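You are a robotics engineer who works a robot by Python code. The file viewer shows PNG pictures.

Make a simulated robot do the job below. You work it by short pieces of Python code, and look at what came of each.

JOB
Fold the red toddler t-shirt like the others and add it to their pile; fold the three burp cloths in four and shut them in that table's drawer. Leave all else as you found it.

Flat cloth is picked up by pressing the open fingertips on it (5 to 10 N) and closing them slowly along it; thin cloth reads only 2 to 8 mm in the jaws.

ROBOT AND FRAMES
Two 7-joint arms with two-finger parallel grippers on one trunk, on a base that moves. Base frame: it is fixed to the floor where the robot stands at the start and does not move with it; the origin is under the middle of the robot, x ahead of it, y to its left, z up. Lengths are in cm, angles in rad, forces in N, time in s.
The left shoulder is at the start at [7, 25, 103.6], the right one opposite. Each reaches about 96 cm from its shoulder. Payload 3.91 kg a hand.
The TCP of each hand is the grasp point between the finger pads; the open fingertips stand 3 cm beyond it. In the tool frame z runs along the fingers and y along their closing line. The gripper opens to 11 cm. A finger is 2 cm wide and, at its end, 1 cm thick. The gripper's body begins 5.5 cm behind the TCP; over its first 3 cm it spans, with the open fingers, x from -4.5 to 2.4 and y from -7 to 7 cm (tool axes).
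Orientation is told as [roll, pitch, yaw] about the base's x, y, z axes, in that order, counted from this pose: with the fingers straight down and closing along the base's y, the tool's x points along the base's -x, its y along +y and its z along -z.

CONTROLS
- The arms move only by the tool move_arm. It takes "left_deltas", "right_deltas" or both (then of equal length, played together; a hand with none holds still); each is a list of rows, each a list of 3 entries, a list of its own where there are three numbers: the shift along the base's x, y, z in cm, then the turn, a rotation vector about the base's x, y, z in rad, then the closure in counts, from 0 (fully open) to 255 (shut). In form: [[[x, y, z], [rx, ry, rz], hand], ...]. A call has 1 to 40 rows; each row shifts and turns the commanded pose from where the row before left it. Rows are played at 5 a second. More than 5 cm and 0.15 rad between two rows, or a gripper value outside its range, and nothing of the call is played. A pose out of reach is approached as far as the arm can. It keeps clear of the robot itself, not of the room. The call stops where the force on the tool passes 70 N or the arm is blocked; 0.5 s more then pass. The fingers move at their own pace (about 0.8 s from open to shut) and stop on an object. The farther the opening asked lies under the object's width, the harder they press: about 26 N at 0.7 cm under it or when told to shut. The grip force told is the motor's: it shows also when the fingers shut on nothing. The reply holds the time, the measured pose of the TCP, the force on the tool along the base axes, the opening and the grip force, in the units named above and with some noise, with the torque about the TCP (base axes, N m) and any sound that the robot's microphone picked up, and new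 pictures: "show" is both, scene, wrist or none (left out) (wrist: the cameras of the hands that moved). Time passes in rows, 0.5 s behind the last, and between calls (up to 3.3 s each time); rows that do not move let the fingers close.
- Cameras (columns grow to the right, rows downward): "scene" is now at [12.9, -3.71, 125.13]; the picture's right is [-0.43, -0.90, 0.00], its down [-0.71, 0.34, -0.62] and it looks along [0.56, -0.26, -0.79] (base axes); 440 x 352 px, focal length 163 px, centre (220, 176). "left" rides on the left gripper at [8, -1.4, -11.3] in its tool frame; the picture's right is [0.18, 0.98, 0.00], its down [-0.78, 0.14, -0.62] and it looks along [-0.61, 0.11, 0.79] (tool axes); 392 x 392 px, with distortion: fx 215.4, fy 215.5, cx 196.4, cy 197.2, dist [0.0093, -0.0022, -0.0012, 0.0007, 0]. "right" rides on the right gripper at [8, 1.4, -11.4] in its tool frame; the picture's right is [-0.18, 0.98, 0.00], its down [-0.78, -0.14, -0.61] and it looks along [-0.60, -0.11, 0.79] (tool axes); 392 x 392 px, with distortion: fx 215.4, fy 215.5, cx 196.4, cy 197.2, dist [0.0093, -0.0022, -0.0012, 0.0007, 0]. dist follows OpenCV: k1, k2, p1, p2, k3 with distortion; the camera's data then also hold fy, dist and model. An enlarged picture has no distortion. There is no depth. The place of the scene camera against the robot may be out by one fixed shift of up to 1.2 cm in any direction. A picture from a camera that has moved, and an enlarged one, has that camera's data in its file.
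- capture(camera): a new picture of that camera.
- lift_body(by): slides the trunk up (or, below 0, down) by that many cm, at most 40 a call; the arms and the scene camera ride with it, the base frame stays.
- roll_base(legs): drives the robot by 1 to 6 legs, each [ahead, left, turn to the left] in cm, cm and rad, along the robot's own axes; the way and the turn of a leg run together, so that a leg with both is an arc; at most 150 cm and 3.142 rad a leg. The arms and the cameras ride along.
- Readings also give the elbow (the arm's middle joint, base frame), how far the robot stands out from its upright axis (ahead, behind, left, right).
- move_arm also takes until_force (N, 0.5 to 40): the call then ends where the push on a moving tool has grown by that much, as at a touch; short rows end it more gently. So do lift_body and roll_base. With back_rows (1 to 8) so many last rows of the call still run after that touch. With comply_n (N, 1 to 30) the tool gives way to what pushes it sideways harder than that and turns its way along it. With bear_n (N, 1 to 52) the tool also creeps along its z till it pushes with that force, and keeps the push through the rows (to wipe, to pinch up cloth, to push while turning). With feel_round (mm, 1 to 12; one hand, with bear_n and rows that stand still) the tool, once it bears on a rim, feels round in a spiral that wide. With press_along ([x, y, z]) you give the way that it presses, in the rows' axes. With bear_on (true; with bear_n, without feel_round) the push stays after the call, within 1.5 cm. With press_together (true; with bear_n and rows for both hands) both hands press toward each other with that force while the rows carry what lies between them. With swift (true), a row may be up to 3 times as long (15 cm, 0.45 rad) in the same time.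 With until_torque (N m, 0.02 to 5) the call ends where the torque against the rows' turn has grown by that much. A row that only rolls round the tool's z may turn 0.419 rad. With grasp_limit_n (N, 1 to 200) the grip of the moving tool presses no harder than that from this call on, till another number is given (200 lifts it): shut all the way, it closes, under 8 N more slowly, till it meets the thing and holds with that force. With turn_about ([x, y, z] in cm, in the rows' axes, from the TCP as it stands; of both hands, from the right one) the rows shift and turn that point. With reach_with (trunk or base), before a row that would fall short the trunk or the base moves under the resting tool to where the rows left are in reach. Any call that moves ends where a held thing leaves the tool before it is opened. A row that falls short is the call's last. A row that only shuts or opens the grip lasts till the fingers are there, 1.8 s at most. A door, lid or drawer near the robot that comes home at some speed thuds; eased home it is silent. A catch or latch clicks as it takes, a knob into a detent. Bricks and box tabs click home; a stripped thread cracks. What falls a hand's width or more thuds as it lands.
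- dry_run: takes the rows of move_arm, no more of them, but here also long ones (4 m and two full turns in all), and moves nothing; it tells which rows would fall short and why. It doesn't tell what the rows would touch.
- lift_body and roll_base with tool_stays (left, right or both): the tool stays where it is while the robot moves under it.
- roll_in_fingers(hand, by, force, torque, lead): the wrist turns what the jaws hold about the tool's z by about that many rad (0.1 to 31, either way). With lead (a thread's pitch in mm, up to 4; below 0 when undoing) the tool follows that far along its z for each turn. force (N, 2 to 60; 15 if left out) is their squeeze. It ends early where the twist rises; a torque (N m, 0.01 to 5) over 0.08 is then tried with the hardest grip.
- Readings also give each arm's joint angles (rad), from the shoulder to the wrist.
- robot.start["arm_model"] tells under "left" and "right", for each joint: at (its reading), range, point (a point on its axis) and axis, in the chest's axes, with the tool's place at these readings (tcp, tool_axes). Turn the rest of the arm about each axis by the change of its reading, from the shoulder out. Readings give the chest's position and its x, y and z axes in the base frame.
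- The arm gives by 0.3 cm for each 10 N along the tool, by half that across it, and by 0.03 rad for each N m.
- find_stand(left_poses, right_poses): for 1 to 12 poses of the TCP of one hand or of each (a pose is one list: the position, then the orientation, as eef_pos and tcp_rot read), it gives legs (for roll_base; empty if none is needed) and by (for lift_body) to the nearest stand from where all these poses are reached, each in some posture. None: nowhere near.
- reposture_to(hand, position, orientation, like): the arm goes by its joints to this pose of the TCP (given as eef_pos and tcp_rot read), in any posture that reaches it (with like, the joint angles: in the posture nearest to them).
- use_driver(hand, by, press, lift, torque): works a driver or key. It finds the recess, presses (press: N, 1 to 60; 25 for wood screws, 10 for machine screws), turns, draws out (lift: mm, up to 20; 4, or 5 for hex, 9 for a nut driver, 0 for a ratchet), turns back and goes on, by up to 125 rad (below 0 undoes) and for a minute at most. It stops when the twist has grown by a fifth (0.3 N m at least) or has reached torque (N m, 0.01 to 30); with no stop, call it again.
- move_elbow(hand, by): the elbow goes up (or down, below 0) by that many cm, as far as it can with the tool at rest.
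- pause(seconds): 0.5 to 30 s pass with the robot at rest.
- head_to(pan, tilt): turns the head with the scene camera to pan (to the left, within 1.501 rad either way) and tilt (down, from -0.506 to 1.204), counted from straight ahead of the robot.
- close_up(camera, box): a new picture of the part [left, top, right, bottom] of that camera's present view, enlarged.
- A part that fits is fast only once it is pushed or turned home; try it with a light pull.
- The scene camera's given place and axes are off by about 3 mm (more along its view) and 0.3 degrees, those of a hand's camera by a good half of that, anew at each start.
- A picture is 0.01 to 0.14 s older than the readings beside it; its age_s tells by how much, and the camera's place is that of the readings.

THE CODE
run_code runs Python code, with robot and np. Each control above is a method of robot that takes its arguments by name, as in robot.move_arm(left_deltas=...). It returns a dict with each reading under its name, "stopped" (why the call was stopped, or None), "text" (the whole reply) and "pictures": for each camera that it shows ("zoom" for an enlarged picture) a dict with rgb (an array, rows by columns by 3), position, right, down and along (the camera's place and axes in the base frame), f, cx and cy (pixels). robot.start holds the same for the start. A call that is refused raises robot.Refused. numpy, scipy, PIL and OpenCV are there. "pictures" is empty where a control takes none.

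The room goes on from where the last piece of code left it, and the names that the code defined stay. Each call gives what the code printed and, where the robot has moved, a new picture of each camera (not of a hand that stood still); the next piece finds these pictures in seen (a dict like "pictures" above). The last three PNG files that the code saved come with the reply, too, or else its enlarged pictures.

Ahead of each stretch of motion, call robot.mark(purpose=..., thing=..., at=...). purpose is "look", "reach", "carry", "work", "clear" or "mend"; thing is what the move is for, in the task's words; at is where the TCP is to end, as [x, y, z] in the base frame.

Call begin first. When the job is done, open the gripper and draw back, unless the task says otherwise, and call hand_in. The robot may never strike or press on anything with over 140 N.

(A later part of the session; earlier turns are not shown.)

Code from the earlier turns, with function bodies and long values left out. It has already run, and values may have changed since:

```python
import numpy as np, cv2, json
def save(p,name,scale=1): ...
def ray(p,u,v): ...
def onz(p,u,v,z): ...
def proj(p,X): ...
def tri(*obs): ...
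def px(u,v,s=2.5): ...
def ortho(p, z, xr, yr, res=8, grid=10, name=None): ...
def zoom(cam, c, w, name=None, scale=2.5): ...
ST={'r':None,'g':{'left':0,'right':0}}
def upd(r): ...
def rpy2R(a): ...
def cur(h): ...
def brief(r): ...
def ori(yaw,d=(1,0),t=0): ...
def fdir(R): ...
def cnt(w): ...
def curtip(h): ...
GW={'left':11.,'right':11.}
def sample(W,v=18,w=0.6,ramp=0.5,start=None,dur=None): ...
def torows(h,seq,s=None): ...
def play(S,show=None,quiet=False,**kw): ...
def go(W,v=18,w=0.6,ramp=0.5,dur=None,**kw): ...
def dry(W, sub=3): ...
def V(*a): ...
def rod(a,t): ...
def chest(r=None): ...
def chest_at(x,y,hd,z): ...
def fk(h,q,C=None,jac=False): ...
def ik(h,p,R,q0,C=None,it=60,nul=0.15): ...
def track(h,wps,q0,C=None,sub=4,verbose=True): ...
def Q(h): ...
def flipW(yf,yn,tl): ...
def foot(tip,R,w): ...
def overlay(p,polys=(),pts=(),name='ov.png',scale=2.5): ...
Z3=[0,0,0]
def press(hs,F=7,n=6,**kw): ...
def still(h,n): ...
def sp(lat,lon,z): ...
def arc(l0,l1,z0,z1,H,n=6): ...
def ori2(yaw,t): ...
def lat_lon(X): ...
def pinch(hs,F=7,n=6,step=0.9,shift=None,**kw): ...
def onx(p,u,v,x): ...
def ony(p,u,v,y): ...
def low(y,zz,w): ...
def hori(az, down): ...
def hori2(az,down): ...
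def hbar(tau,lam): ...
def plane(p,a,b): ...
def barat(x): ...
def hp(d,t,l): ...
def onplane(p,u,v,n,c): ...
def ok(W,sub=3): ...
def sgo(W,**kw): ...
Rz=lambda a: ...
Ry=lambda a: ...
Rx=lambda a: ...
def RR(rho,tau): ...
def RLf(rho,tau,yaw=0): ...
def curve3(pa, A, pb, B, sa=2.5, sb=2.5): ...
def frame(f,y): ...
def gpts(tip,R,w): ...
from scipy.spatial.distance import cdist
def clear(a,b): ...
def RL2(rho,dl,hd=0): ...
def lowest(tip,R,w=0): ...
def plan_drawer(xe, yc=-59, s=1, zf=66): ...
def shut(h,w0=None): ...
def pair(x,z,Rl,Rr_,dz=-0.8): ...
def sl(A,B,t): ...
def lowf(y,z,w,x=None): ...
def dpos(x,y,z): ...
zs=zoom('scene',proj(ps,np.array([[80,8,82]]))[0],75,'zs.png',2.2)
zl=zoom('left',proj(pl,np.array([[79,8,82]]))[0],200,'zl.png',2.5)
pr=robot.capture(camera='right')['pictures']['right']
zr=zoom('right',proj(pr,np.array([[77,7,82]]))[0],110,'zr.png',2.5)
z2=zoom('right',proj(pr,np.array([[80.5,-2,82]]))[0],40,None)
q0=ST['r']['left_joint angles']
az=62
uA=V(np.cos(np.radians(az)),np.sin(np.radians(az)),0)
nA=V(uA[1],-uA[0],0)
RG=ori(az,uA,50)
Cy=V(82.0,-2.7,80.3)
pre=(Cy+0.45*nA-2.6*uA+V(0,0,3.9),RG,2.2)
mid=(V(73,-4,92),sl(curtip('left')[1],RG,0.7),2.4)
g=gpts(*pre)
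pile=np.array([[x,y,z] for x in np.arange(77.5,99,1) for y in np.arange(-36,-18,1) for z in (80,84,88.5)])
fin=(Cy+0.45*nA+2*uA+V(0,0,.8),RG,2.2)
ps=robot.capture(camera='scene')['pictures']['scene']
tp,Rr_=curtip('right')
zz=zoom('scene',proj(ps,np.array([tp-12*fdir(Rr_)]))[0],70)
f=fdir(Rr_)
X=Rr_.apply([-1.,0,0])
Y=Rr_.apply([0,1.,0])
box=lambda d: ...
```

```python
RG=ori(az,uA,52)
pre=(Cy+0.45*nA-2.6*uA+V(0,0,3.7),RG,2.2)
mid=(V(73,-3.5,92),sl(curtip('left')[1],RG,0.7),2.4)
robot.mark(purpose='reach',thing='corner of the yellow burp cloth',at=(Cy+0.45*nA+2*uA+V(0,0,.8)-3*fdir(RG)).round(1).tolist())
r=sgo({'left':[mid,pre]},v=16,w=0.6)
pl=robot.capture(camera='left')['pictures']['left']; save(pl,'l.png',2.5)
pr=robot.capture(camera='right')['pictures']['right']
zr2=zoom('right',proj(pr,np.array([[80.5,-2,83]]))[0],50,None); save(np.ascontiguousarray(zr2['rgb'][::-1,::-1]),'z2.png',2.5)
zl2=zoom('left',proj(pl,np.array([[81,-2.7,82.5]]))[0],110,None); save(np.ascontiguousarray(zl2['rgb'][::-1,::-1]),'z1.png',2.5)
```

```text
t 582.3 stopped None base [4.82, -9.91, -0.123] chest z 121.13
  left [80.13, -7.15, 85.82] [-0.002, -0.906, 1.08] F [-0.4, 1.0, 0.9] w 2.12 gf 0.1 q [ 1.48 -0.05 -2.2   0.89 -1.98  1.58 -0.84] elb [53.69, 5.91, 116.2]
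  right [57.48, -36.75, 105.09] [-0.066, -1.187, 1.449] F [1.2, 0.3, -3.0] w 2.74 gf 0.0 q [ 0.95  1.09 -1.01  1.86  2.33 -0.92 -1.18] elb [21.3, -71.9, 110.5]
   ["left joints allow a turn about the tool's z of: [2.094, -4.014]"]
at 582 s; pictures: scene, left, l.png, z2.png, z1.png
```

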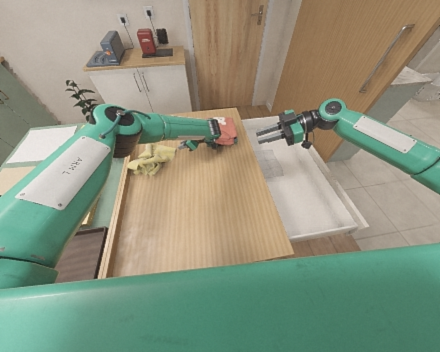

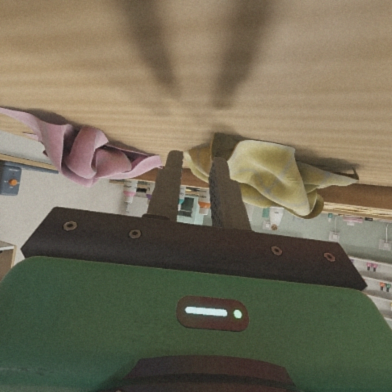

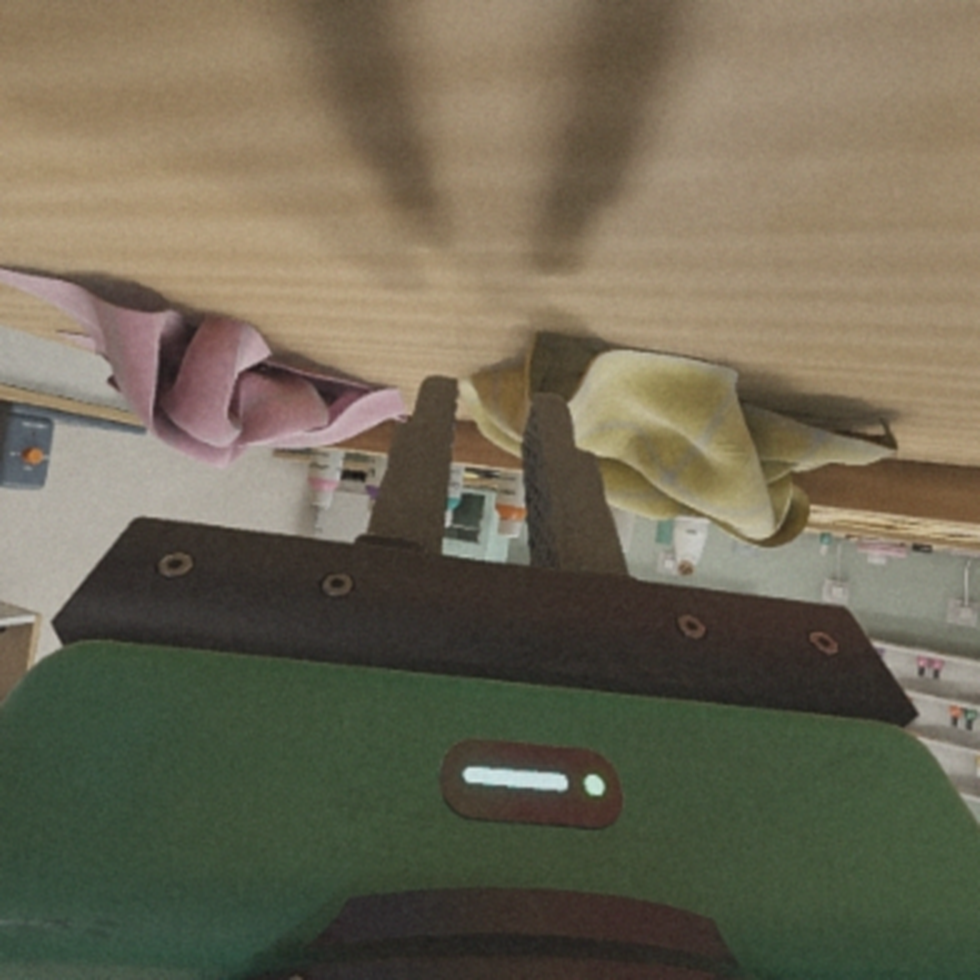

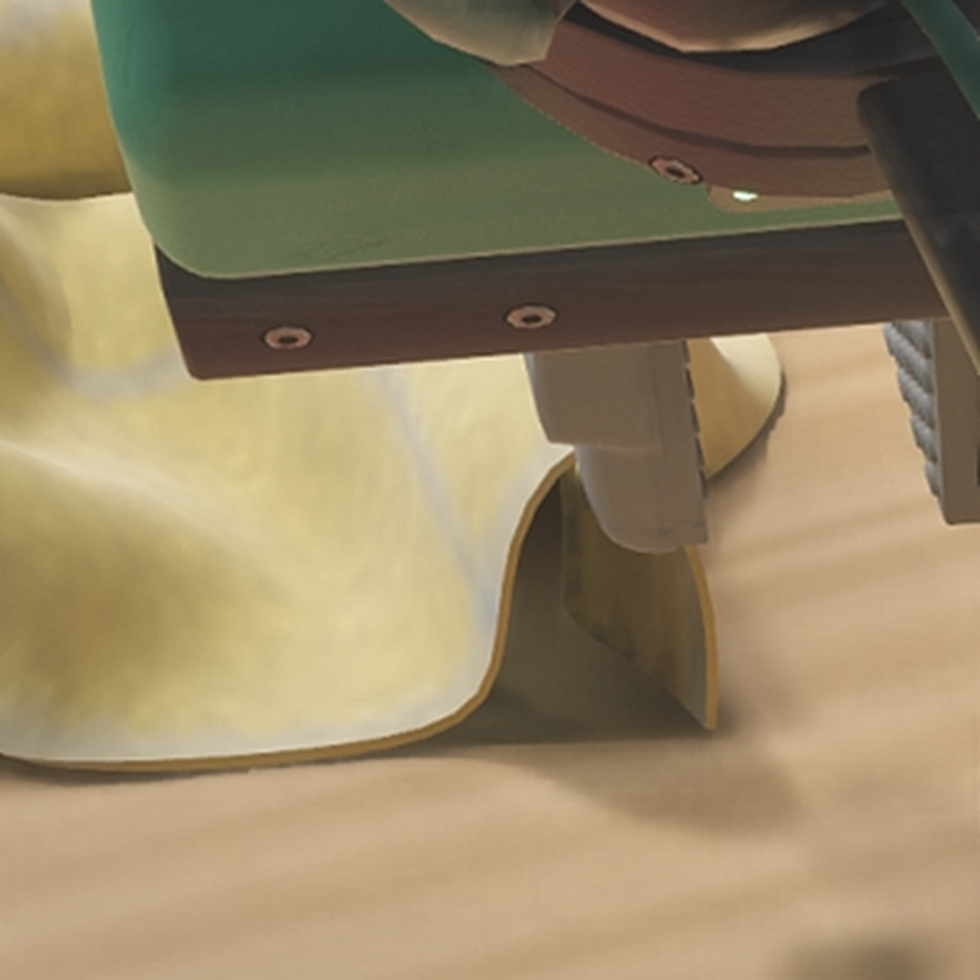

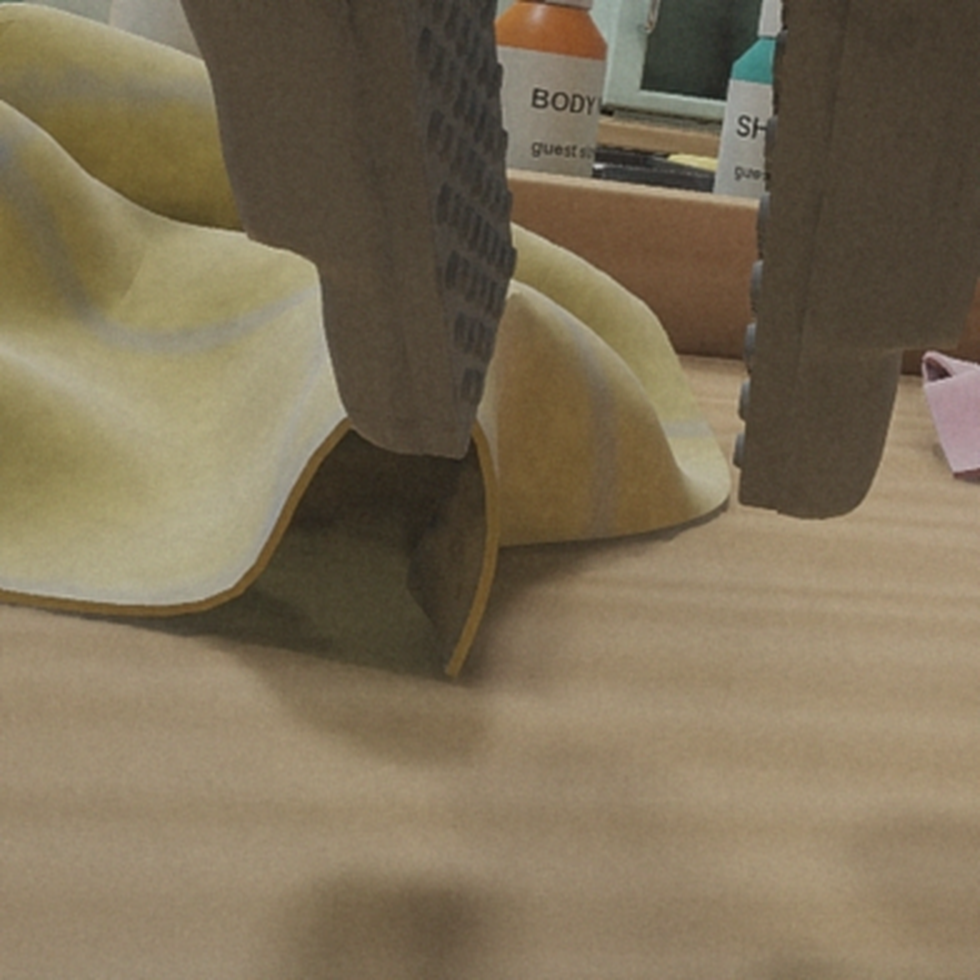

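```python
def fl(u,v,s=2.5,n=392): 
    a,b=px(u,v,s); return n-1-a,n-1-b
tp,Rl_=curtip('left'); print('tip',tp)
for n,a,b in (('corner',(453,677),(712,728)),('flapmid',(492,520),(712,610)),('slope',(285,505),(503,610))):
    X,e=tri((zl2,*fl(*a)),(zr2,*fl(*b))); print(n,X.round(2),e,'u,n',((X-tp)@uA).round(2),((X-tp)@nA).round(2))
X,e=tri((zl2,*fl(453,677)),(zs,*px(783,358,2.2))); print('corner l/s',X,e,((X-tp)@uA).round(2),((X-tp)@nA).round(2))
for zz in (80.1,80.4): 
    X=onz(zl2,*fl(453,677),zz); print(X,((X-tp)@uA).round(2),((X-tp)@nA).round(2))
# finger tip lower edge seen by both cams
print('finger',tri((zl2,*fl(462,455)),(zr2,*fl(697,545))), tp-1.06*nA-Rl_.apply([1,0,0]))
```

```text
tip [81.25 -5.07 83.97]
corner [79.34 -7.46 82.42] [0.19, 0.19] u,n -3.0 -0.57
flapmid [79.35 -7.83 83.58] [0.16, 0.16] u,n -3.33 -0.38
slope [78.49 -5.47 83.05] [0.17, 0.17] u,n -1.65 -2.25
corner l/s [80.81 -3.03 80.72] [0.03, 0.03] 1.6 -1.35
[81.48 -1.17 80.1 ] 3.55 -1.63
[81.17 -2.05 80.4 ] 2.63 -1.49
finger (array([79.03, -8.22, 84.19]), [0.29, 0.29]) [80.02 -5.12 83.18]
at 582 s; pictures: none, as the robot has not moved
```

```python
P=lambda u,n,z:V(*(tp+u*uA+n*nA)[:2],z)
W=[(P(1.1,-0.8,82.0),RG,2.2),(P(2.5,-0.85,81.3),RG,2.2),(P(4.3,-0.9,81.3),RG,2.2)]
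r=sgo({'left':W},v=5)
pl=robot.capture(camera='left')['pictures']['left']
zl3=zoom('left',(200,150),130,None); save(np.ascontiguousarray(zl3['rgb'][::-1,::-1]),'z1.png',2.5)
ps=robot.capture(camera='scene')['pictures']['scene']
zs2=zoom('scene',proj(ps,np.array([[81,-2,82]]))[0],40,'z2.png',2.2)
```

```text
t 584.4 stopped None base [4.82, -9.91, -0.123] chest z 121.09
  left [81.39, -2.96, 83.14] [0.004, -0.908, 1.082] F [0.1, 0.7, 0.7] w 2.12 gf 0.1 q [ 1.42  0.02 -2.16  0.88 -2.07  1.55 -0.87] elb [53.89, 8.61, 113.97]
  right [57.47, -36.77, 105.1] [-0.068, -1.187, 1.449] F [0.9, 0.3, -3.1] w 2.74 gf 0.0 q [ 0.95  1.1  -1.01  1.86  2.33 -0.92 -1.18] elb [21.3, -71.9, 110.5]
   ["left joints allow a turn about the tool's z of: [2.094, -4.014]"]
at 585 s; pictures: scene, left, z1.png, z2.png
```

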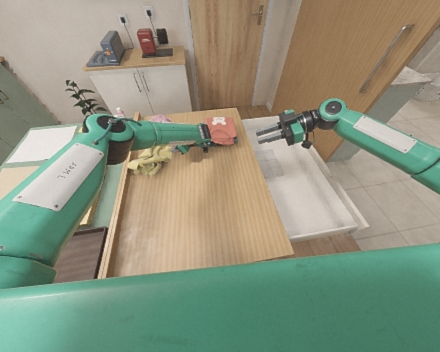

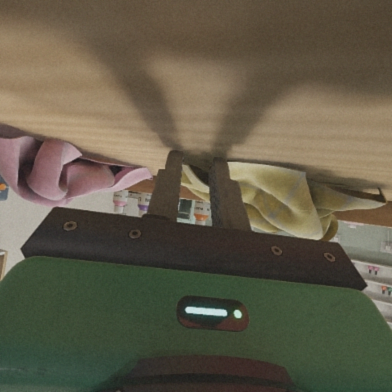

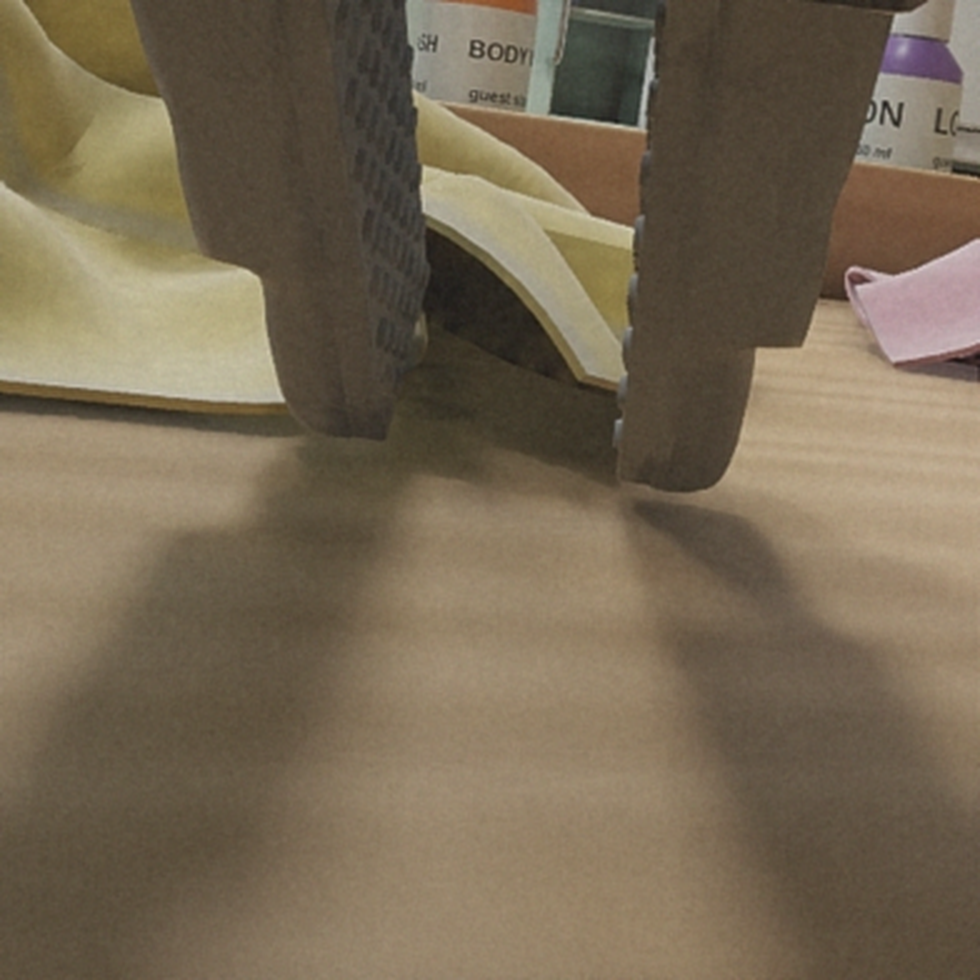

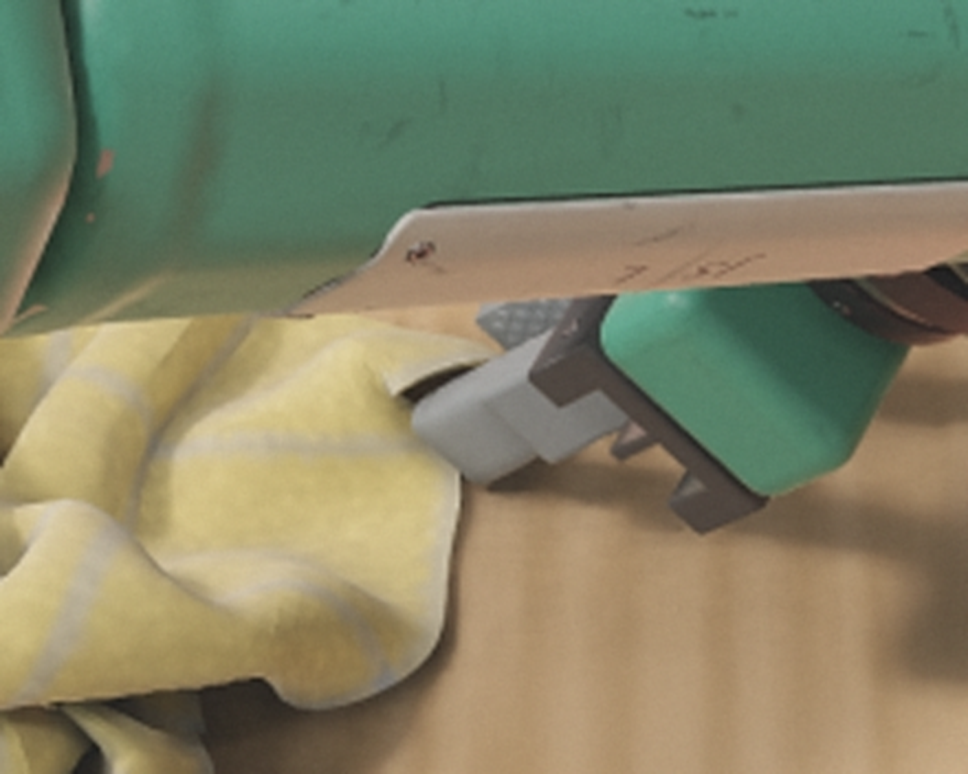

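```python
tp2,Rl_=curtip('left'); f=fdir(Rl_); Xt=Rl_.apply([-1.,0,0])
def rel(X): return 'f %.1f  X(down) %.1f  n %.1f'%((X-tp2)@f,(X-tp2)@Xt,(X-tp2)@nA)
X,e=tri((zl3,*fl(585,380)),(zs2,*px(492,358,2.2))); print('corner',X.round(1),e,rel(X))
X,e=tri((zl3,*fl(425,218)),(zs2,*px(410,385,2.2))); print('edge top',X.round(1),e,rel(X))
X,e=tri((zl3,*fl(520,290)),(zs2,*px(455,365,2.2))); print('edge mid',X.round(1),e,rel(X))
X,e=tri((zl3,*fl(310,432)),(zs2,*px(478,483,2.2))); print('inner fingertip low outer corner',X.round(1),e,rel(X))
print(tp2)
```

```text
corner [82.9 -1.8 81.6] [0.14, 0.14] f -0.6  X(down) 0.2  n 0.8
edge top [81.5 -0.2 82.7] [0.02, 0.02] f -0.8  X(down) -1.2  n -1.2
edge mid [82.3 -1.1 82.2] [0.04, 0.04] f -0.8  X(down) -0.6  n -0.0
inner fingertip low outer corner [80.4 -1.1 80.7] [0.0, 0.0] f -0.6  X(down) 1.2  n -1.8
[82.49 -0.87 81.29]
at 585 s; pictures: none, as the robot has not moved
```

```python
s=(0.3*uA+0.05*nA+V(0,0,-0.05)).tolist()
r=upd(robot.move_arm(left_deltas=[[s,Z3,int(cnt(2.2))],[s,Z3,int(cnt(1.7))],[s,Z3,int(cnt(1.0))],[Z3,Z3,255],[Z3,Z3,255]])); GW['left']=0; brief(r)
pl=robot.capture(camera='left')['pictures']['left']
zl3=zoom('left',(200,150),110,None); save(np.ascontiguousarray(zl3['rgb'][::-1,::-1]),'z1.png',2.5)
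ps=robot.capture(camera='scene')['pictures']['scene']
zs2=zoom('scene',proj(ps,np.array([[82,-1,82]]))[0],36,'z2.png',2.2)
```

```text
t 586.2 stopped None base [4.82, -9.91, -0.123] chest z 121.09
  left [81.95, -2.24, 82.99] [0.0, -0.913, 1.089] F [-0.3, 0.8, 0.6] w 0.16 gf 25.7 q [ 1.42  0.02 -2.17  0.86 -2.08  1.53 -0.88] elb [53.9, 8.81, 113.89]
  right [57.47, -36.76, 105.1] [-0.068, -1.187, 1.449] F [1.2, 0.3, -3.0] w 2.74 gf 0.0 q [ 0.95  1.1  -1.01  1.86  2.33 -0.92 -1.18] elb [21.3, -71.9, 110.5]
   ["left joints allow a turn about the tool's z of: [2.094, -4.014]"]
at 586 s; pictures: scene, left, z1.png, z2.png
```

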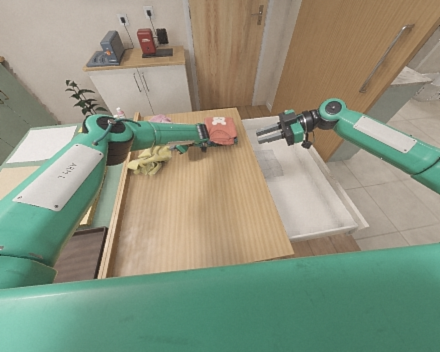

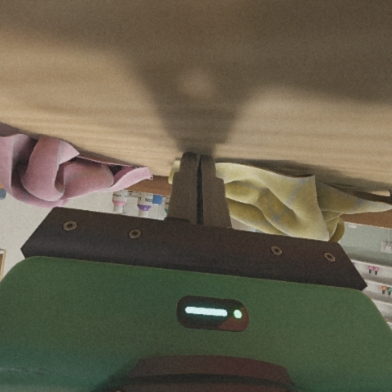

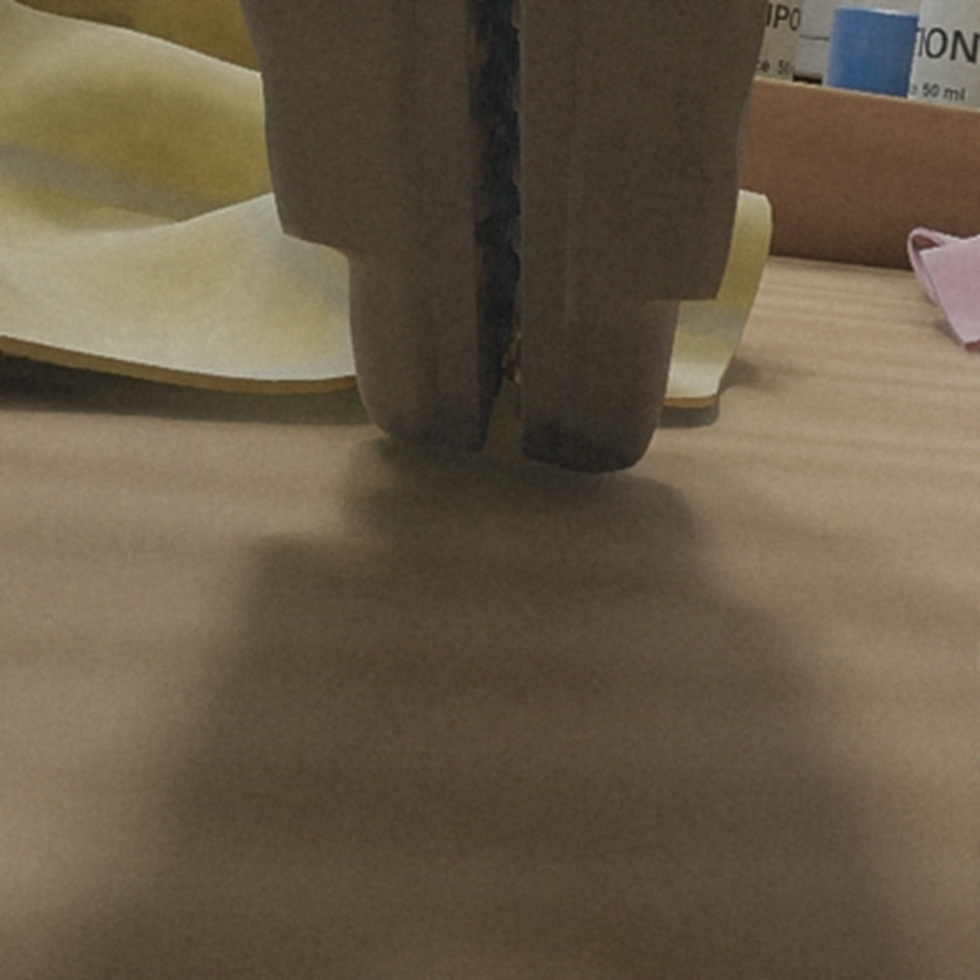

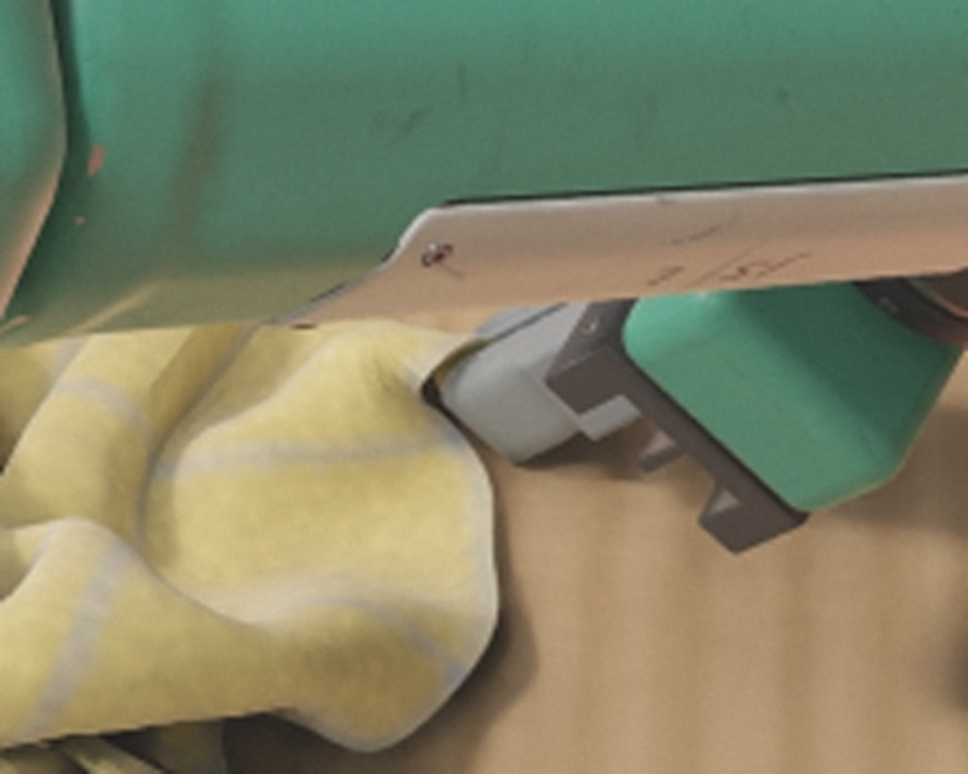

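```python
RH=ori(90,(0,-1),42)
a=(V(81.5,-0.5,89),ori(64,uA,40),0)
b=(V(76,1,103),ori(72,uA,12),0)
c=(V(69,-1,118),ori(82,(0,-1),15),0)
robot.mark(purpose='carry',thing='yellow burp cloth (lift by its corner to let it hang)',at=[58,-10,158])
r=sgo({'left':[a,b,c]},v=15,w=0.55)
ps=robot.capture(camera='scene')['pictures']['scene']
zs2=zoom('scene',proj(ps,np.array([[70,0,100]]))[0],150,'z2.png',2.2)
pl=robot.capture(camera='left')['pictures']['left']; save(pl,'l.png',2.5)
pr=robot.capture(camera='right')['pictures']['right']; save(np.ascontiguousarray(pr['rgb'][::-1,::-1]),'r.png',2.5)
```

```text
t 589.7 stopped None base [4.82, -9.91, -0.123] chest z 121.14
  left [68.98, -0.2, 120.93] [-0.044, 0.26, 1.421] F [-0.4, 0.9, 0.5] w 0.16 gf 25.4 q [ 1.84  0.7  -1.48  1.57 -1.23  1.6  -0.67] elb [48.41, 34.49, 129.81]
  right [57.48, -36.71, 105.1] [-0.066, -1.187, 1.449] F [1.2, 0.4, -3.1] w 2.74 gf 0.1 q [ 0.95  1.09 -1.01  1.86  2.33 -0.92 -1.19] elb [21.3, -71.9, 110.39]
   ["left joints allow a turn about the tool's z of: [2.269, -4.014]"]
at 591 s; pictures: scene, left, z2.png, l.png, r.png
```

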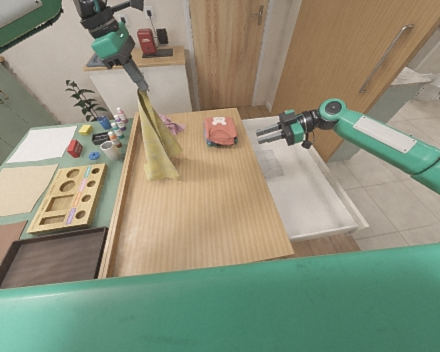

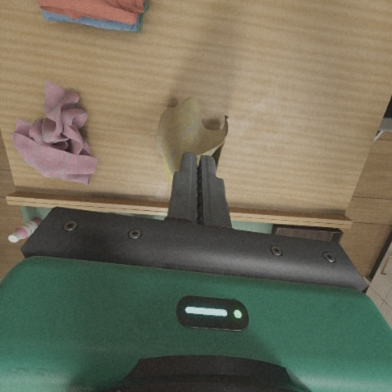

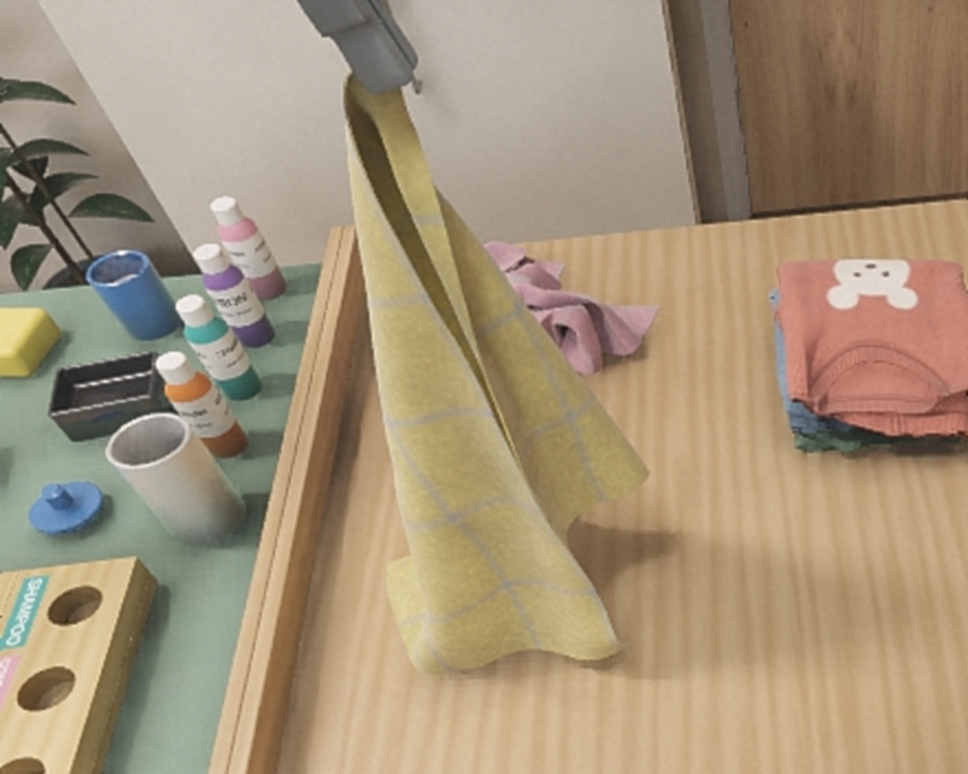

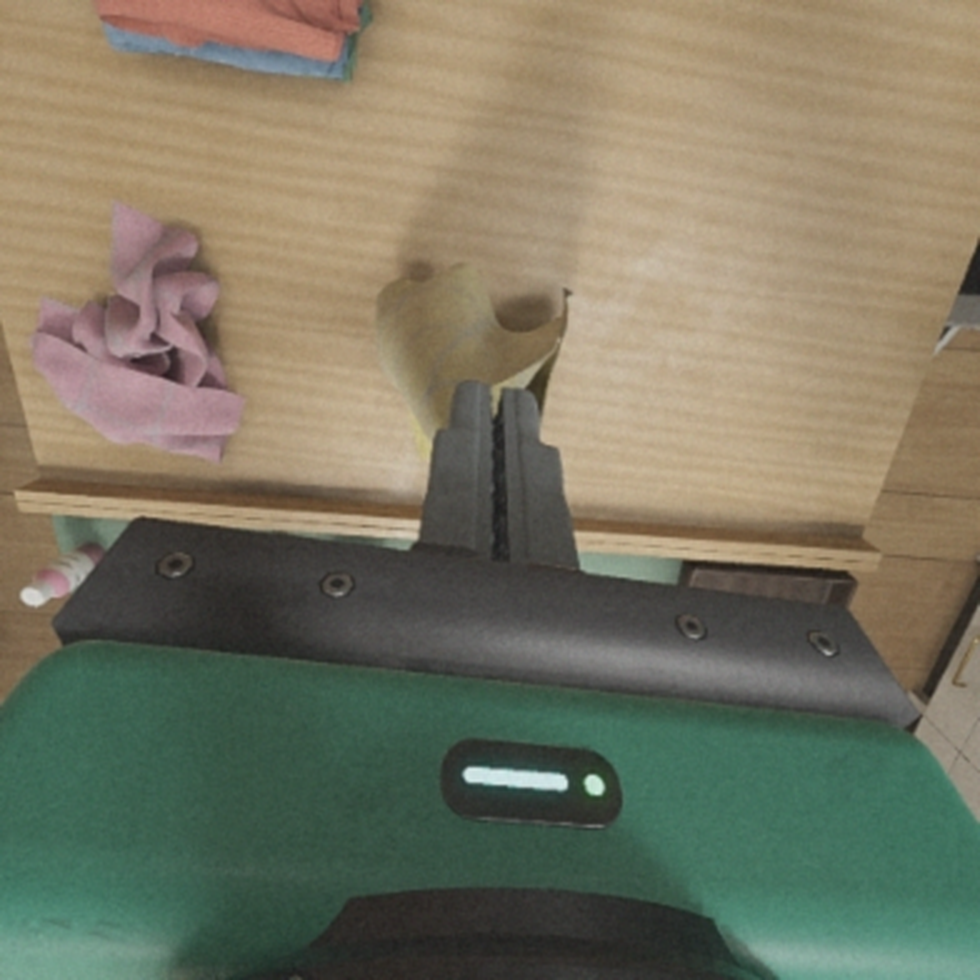

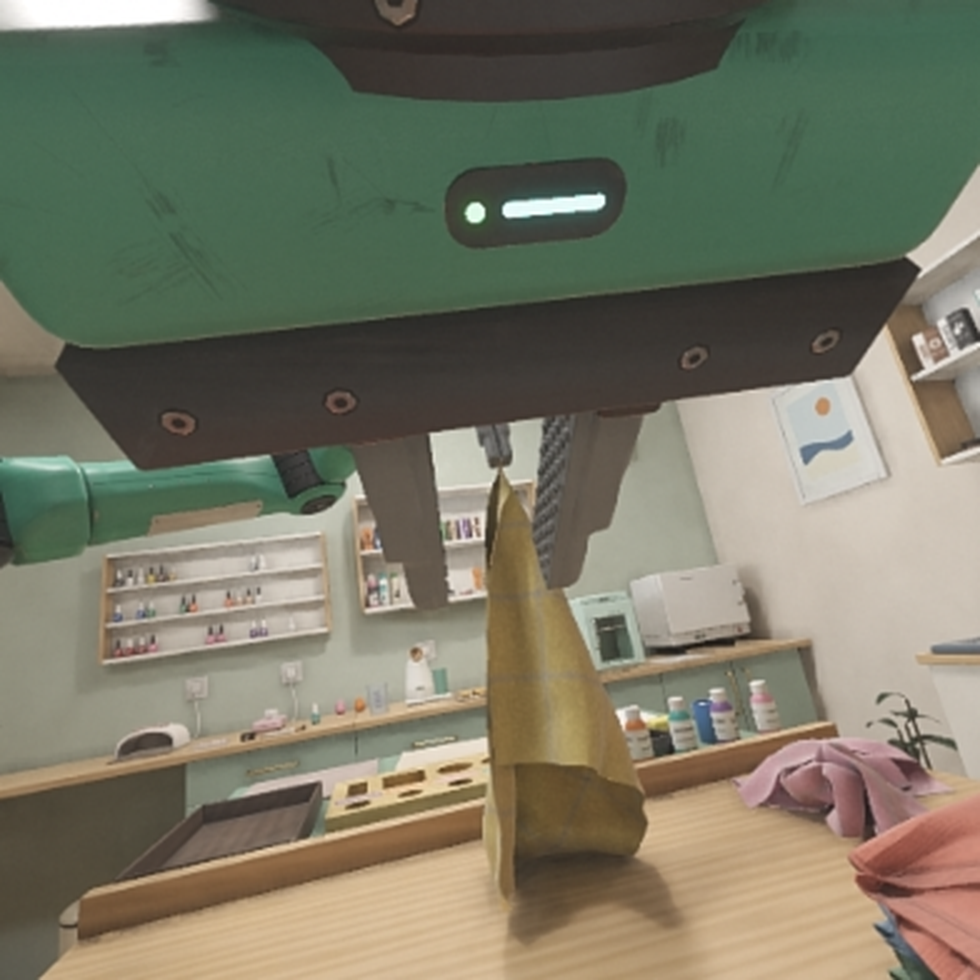

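```python
r=upd(robot.lift_body(by=14)); brief(r)
RH=ori(84,(0,-1),24)
L=(V(62,-9,150),RH,0)
Rw=(V(56,-34,110),ori(85,(0,1),110),2.8)
r=sgo({'left':[L],'right':[Rw]},v=14,w=0.55)
robot.pause(seconds=0.8)
ps=robot.capture(camera='scene')['pictures']['scene']
zs=zoom('scene',proj(ps,np.array([[60,-12,122]]))[0],200,'zs.png',2.2)
pl=robot.capture(camera='left')['pictures']['left']; save(pl,'l.png',2.5)
pr=robot.capture(camera='right')['pictures']['right']; save(np.ascontiguousarray(pr['rgb'][::-1,::-1]),'r.png',2.5)
```

```text
t 596.4 stopped None base [4.82, -9.9, -0.123] chest z 135.03
  left [68.97, -0.23, 134.82] [-0.042, 0.258, 1.421] F [-0.6, 0.7, 0.4] w 0.16 gf 26.0 q [ 1.84  0.7  -1.49  1.57 -1.23  1.59 -0.67] elb [48.31, 34.5, 143.9]
  right [57.43, -36.79, 119.06] [-0.064, -1.187, 1.447] F [0.9, 0.2, -2.9] w 2.74 gf 0.0 q [ 0.96  1.1  -1.03  1.86  2.34 -0.91 -1.19] elb [21.21, -72.0, 124.71]
t 599.1 stopped None base [4.82, -9.91, -0.123] chest z 135.06
  left [62.08, -7.75, 152.84] [-0.042, 0.419, 1.461] F [-0.2, 0.8, 0.5] w 0.16 gf 26.4 q [ 2.05  0.54 -1.33  1.46 -1.01  1.68 -0.44] elb [48.0, 29.28, 151.89]
  right [55.98, -36.74, 109.07] [2.897, -1.209, -1.314] F [1.9, 0.1, -5.6] w 2.74 gf 0.2 q [ 0.37  0.66 -0.5   1.47  2.67 -1.39 -1.59] elb [19.11, -60.5, 105.7]
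   ["left joints allow a turn about the tool's z of: [2.618, -4.014]", "right joints allow a turn about the tool's z of: [4.712, -1.745]"]
at 601 s; pictures: scene, right, left, zs.png, l.png, r.png
```

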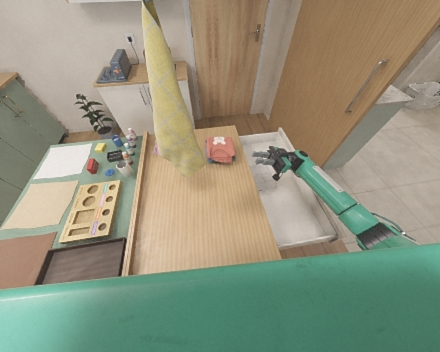

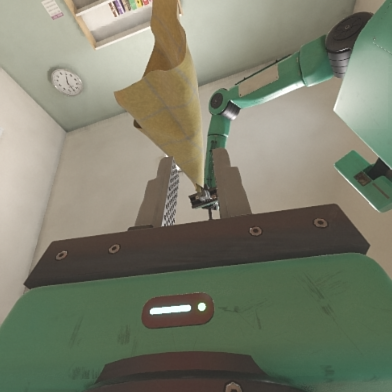

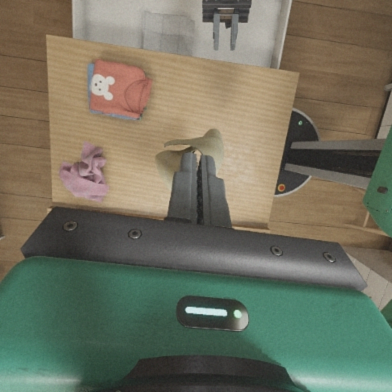

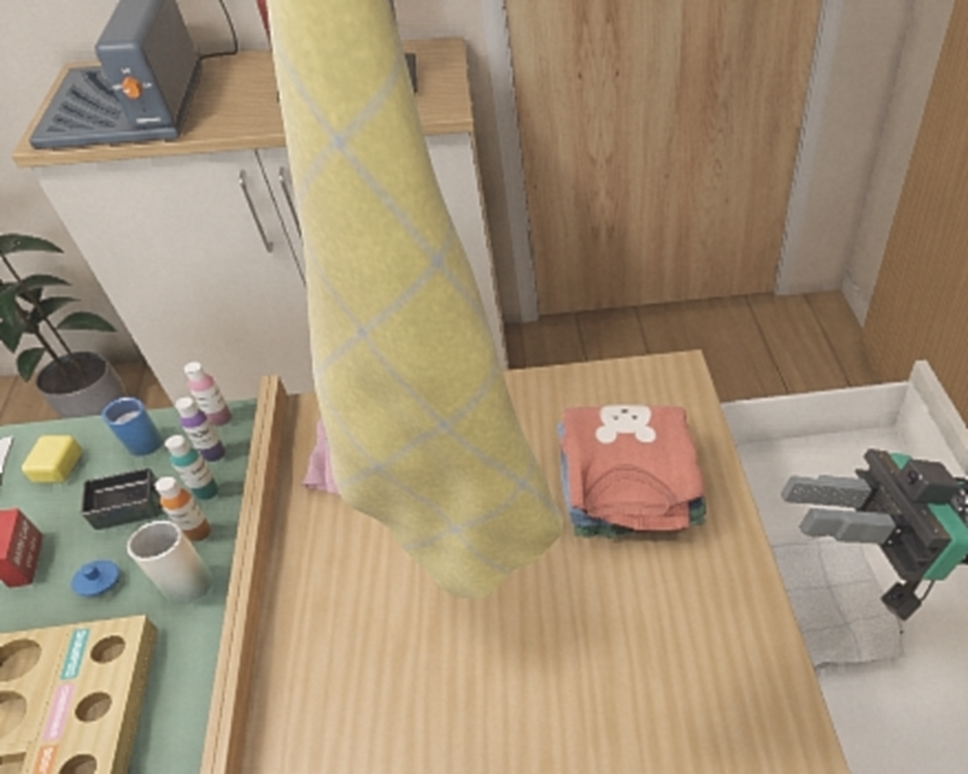

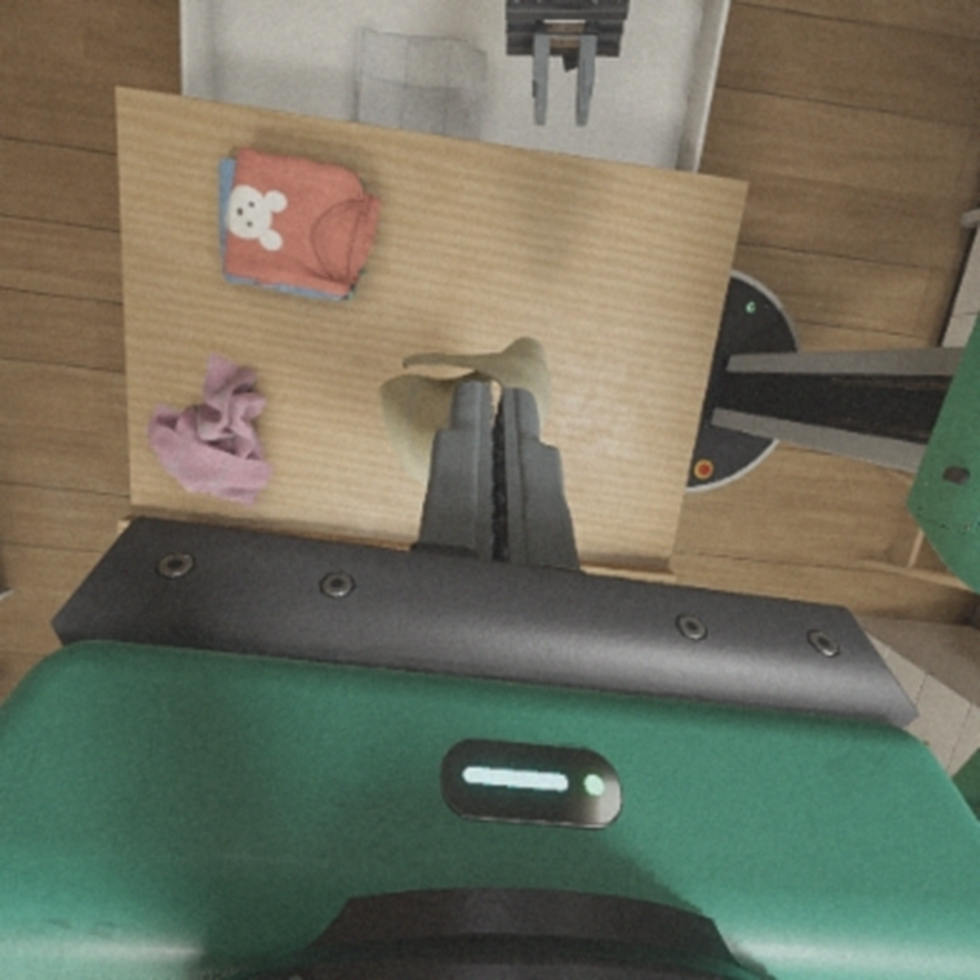

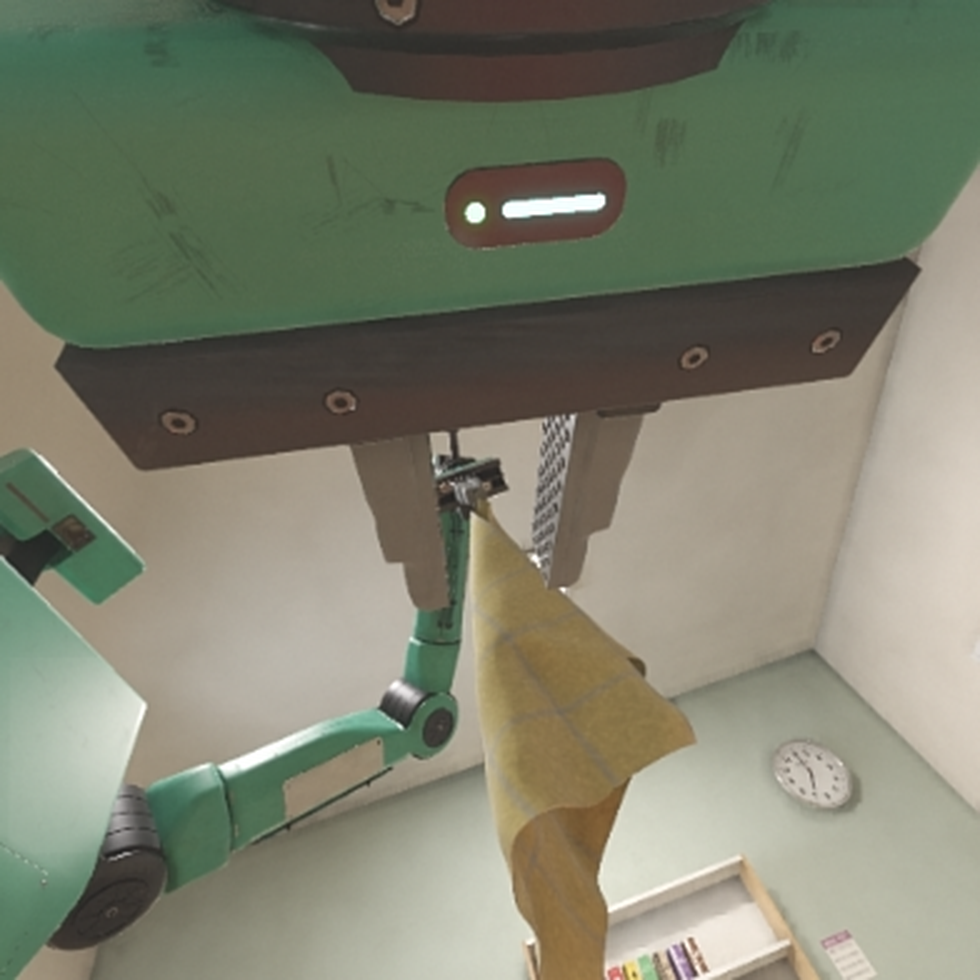

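```python
X,e=tri((pr,*fl(692,740)),(pl,*px(405,362))); print('corner',X.round(1),e)
X2,e=tri((pr,*fl(515,835)),(pl,*px(535,340))); print('bend',X2.round(1),e)
RH2=Rz(-84)*RH
L=(V(57,-9,149),RH2,0)
print(ok({'left':[L]}))
q,_=track('left',[curtip('left'),L],ST['r']['left_joint angles'])
```

```text
corner [ 69.1 -10.  115.5] [0.33, 0.33]
bend [ 56.5 -12.7 112.2] [0.24, 0.24]
True
left [ 62.07  -8.98 150.1 ] q [ 2.19  0.55 -1.57  1.44 -0.88  1.57 -0.52] err 0.0 0.00 elbow [ 46.  30. 156.]
left [ 57.  -9. 149.] q [ 2.29  0.32 -1.84  1.23 -0.52  1.95 -2.02] err 0.0 0.00 elbow [ 45.  21. 160.]
at 605 s; pictures: scene
```

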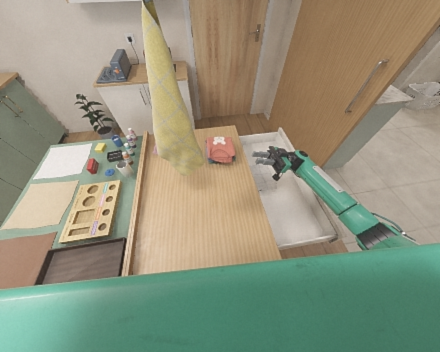

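```python
RH2=Rz(-88)*RH
L=(V(57,-10,149),RH2,0)
robot.mark(purpose='carry',thing='yellow burp cloth (turn its second corner to the right hand)',at=(L[0]-3*fdir(RH2)).round(1).tolist())
r=sgo({'left':[L]},v=12,w=0.55,ramp=0.8)
robot.pause(seconds=1.0)
ps=robot.capture(camera='scene')['pictures']['scene']
pr=robot.capture(camera='right')['pictures']['right']; save(np.ascontiguousarray(pr['rgb'][::-1,::-1]),'r.png',2.5)
pl=robot.capture(camera='left')['pictures']['left']; save(pl,'l.png',2.5)
zs=zoom('scene',proj(ps,np.array([[56,-14,118]]))[0],130,'zs.png',2.2)
```

```text
t 609.4 stopped None base [4.82, -9.91, -0.123] chest z 135.09
  left [58.19, -9.99, 151.77] [-0.047, 0.42, -0.08] F [0.2, 0.4, 0.6] w 0.16 gf 25.7 q [ 2.22  0.3  -1.7   1.22 -0.59  2.01 -2.  ] elb [46.9, 20.6, 158.3]
  right [55.95, -36.79, 109.08] [2.899, -1.209, -1.314] F [1.7, 0.3, -5.5] w 2.74 gf 0.0 q [ 0.37  0.66 -0.5   1.47  2.67 -1.4  -1.59] elb [19.09, -60.61, 105.7]
   ["left joints allow a turn about the tool's z of: [0.873, -5.411]"]
at 612 s; pictures: scene, left, r.png, l.png, zs.png
```

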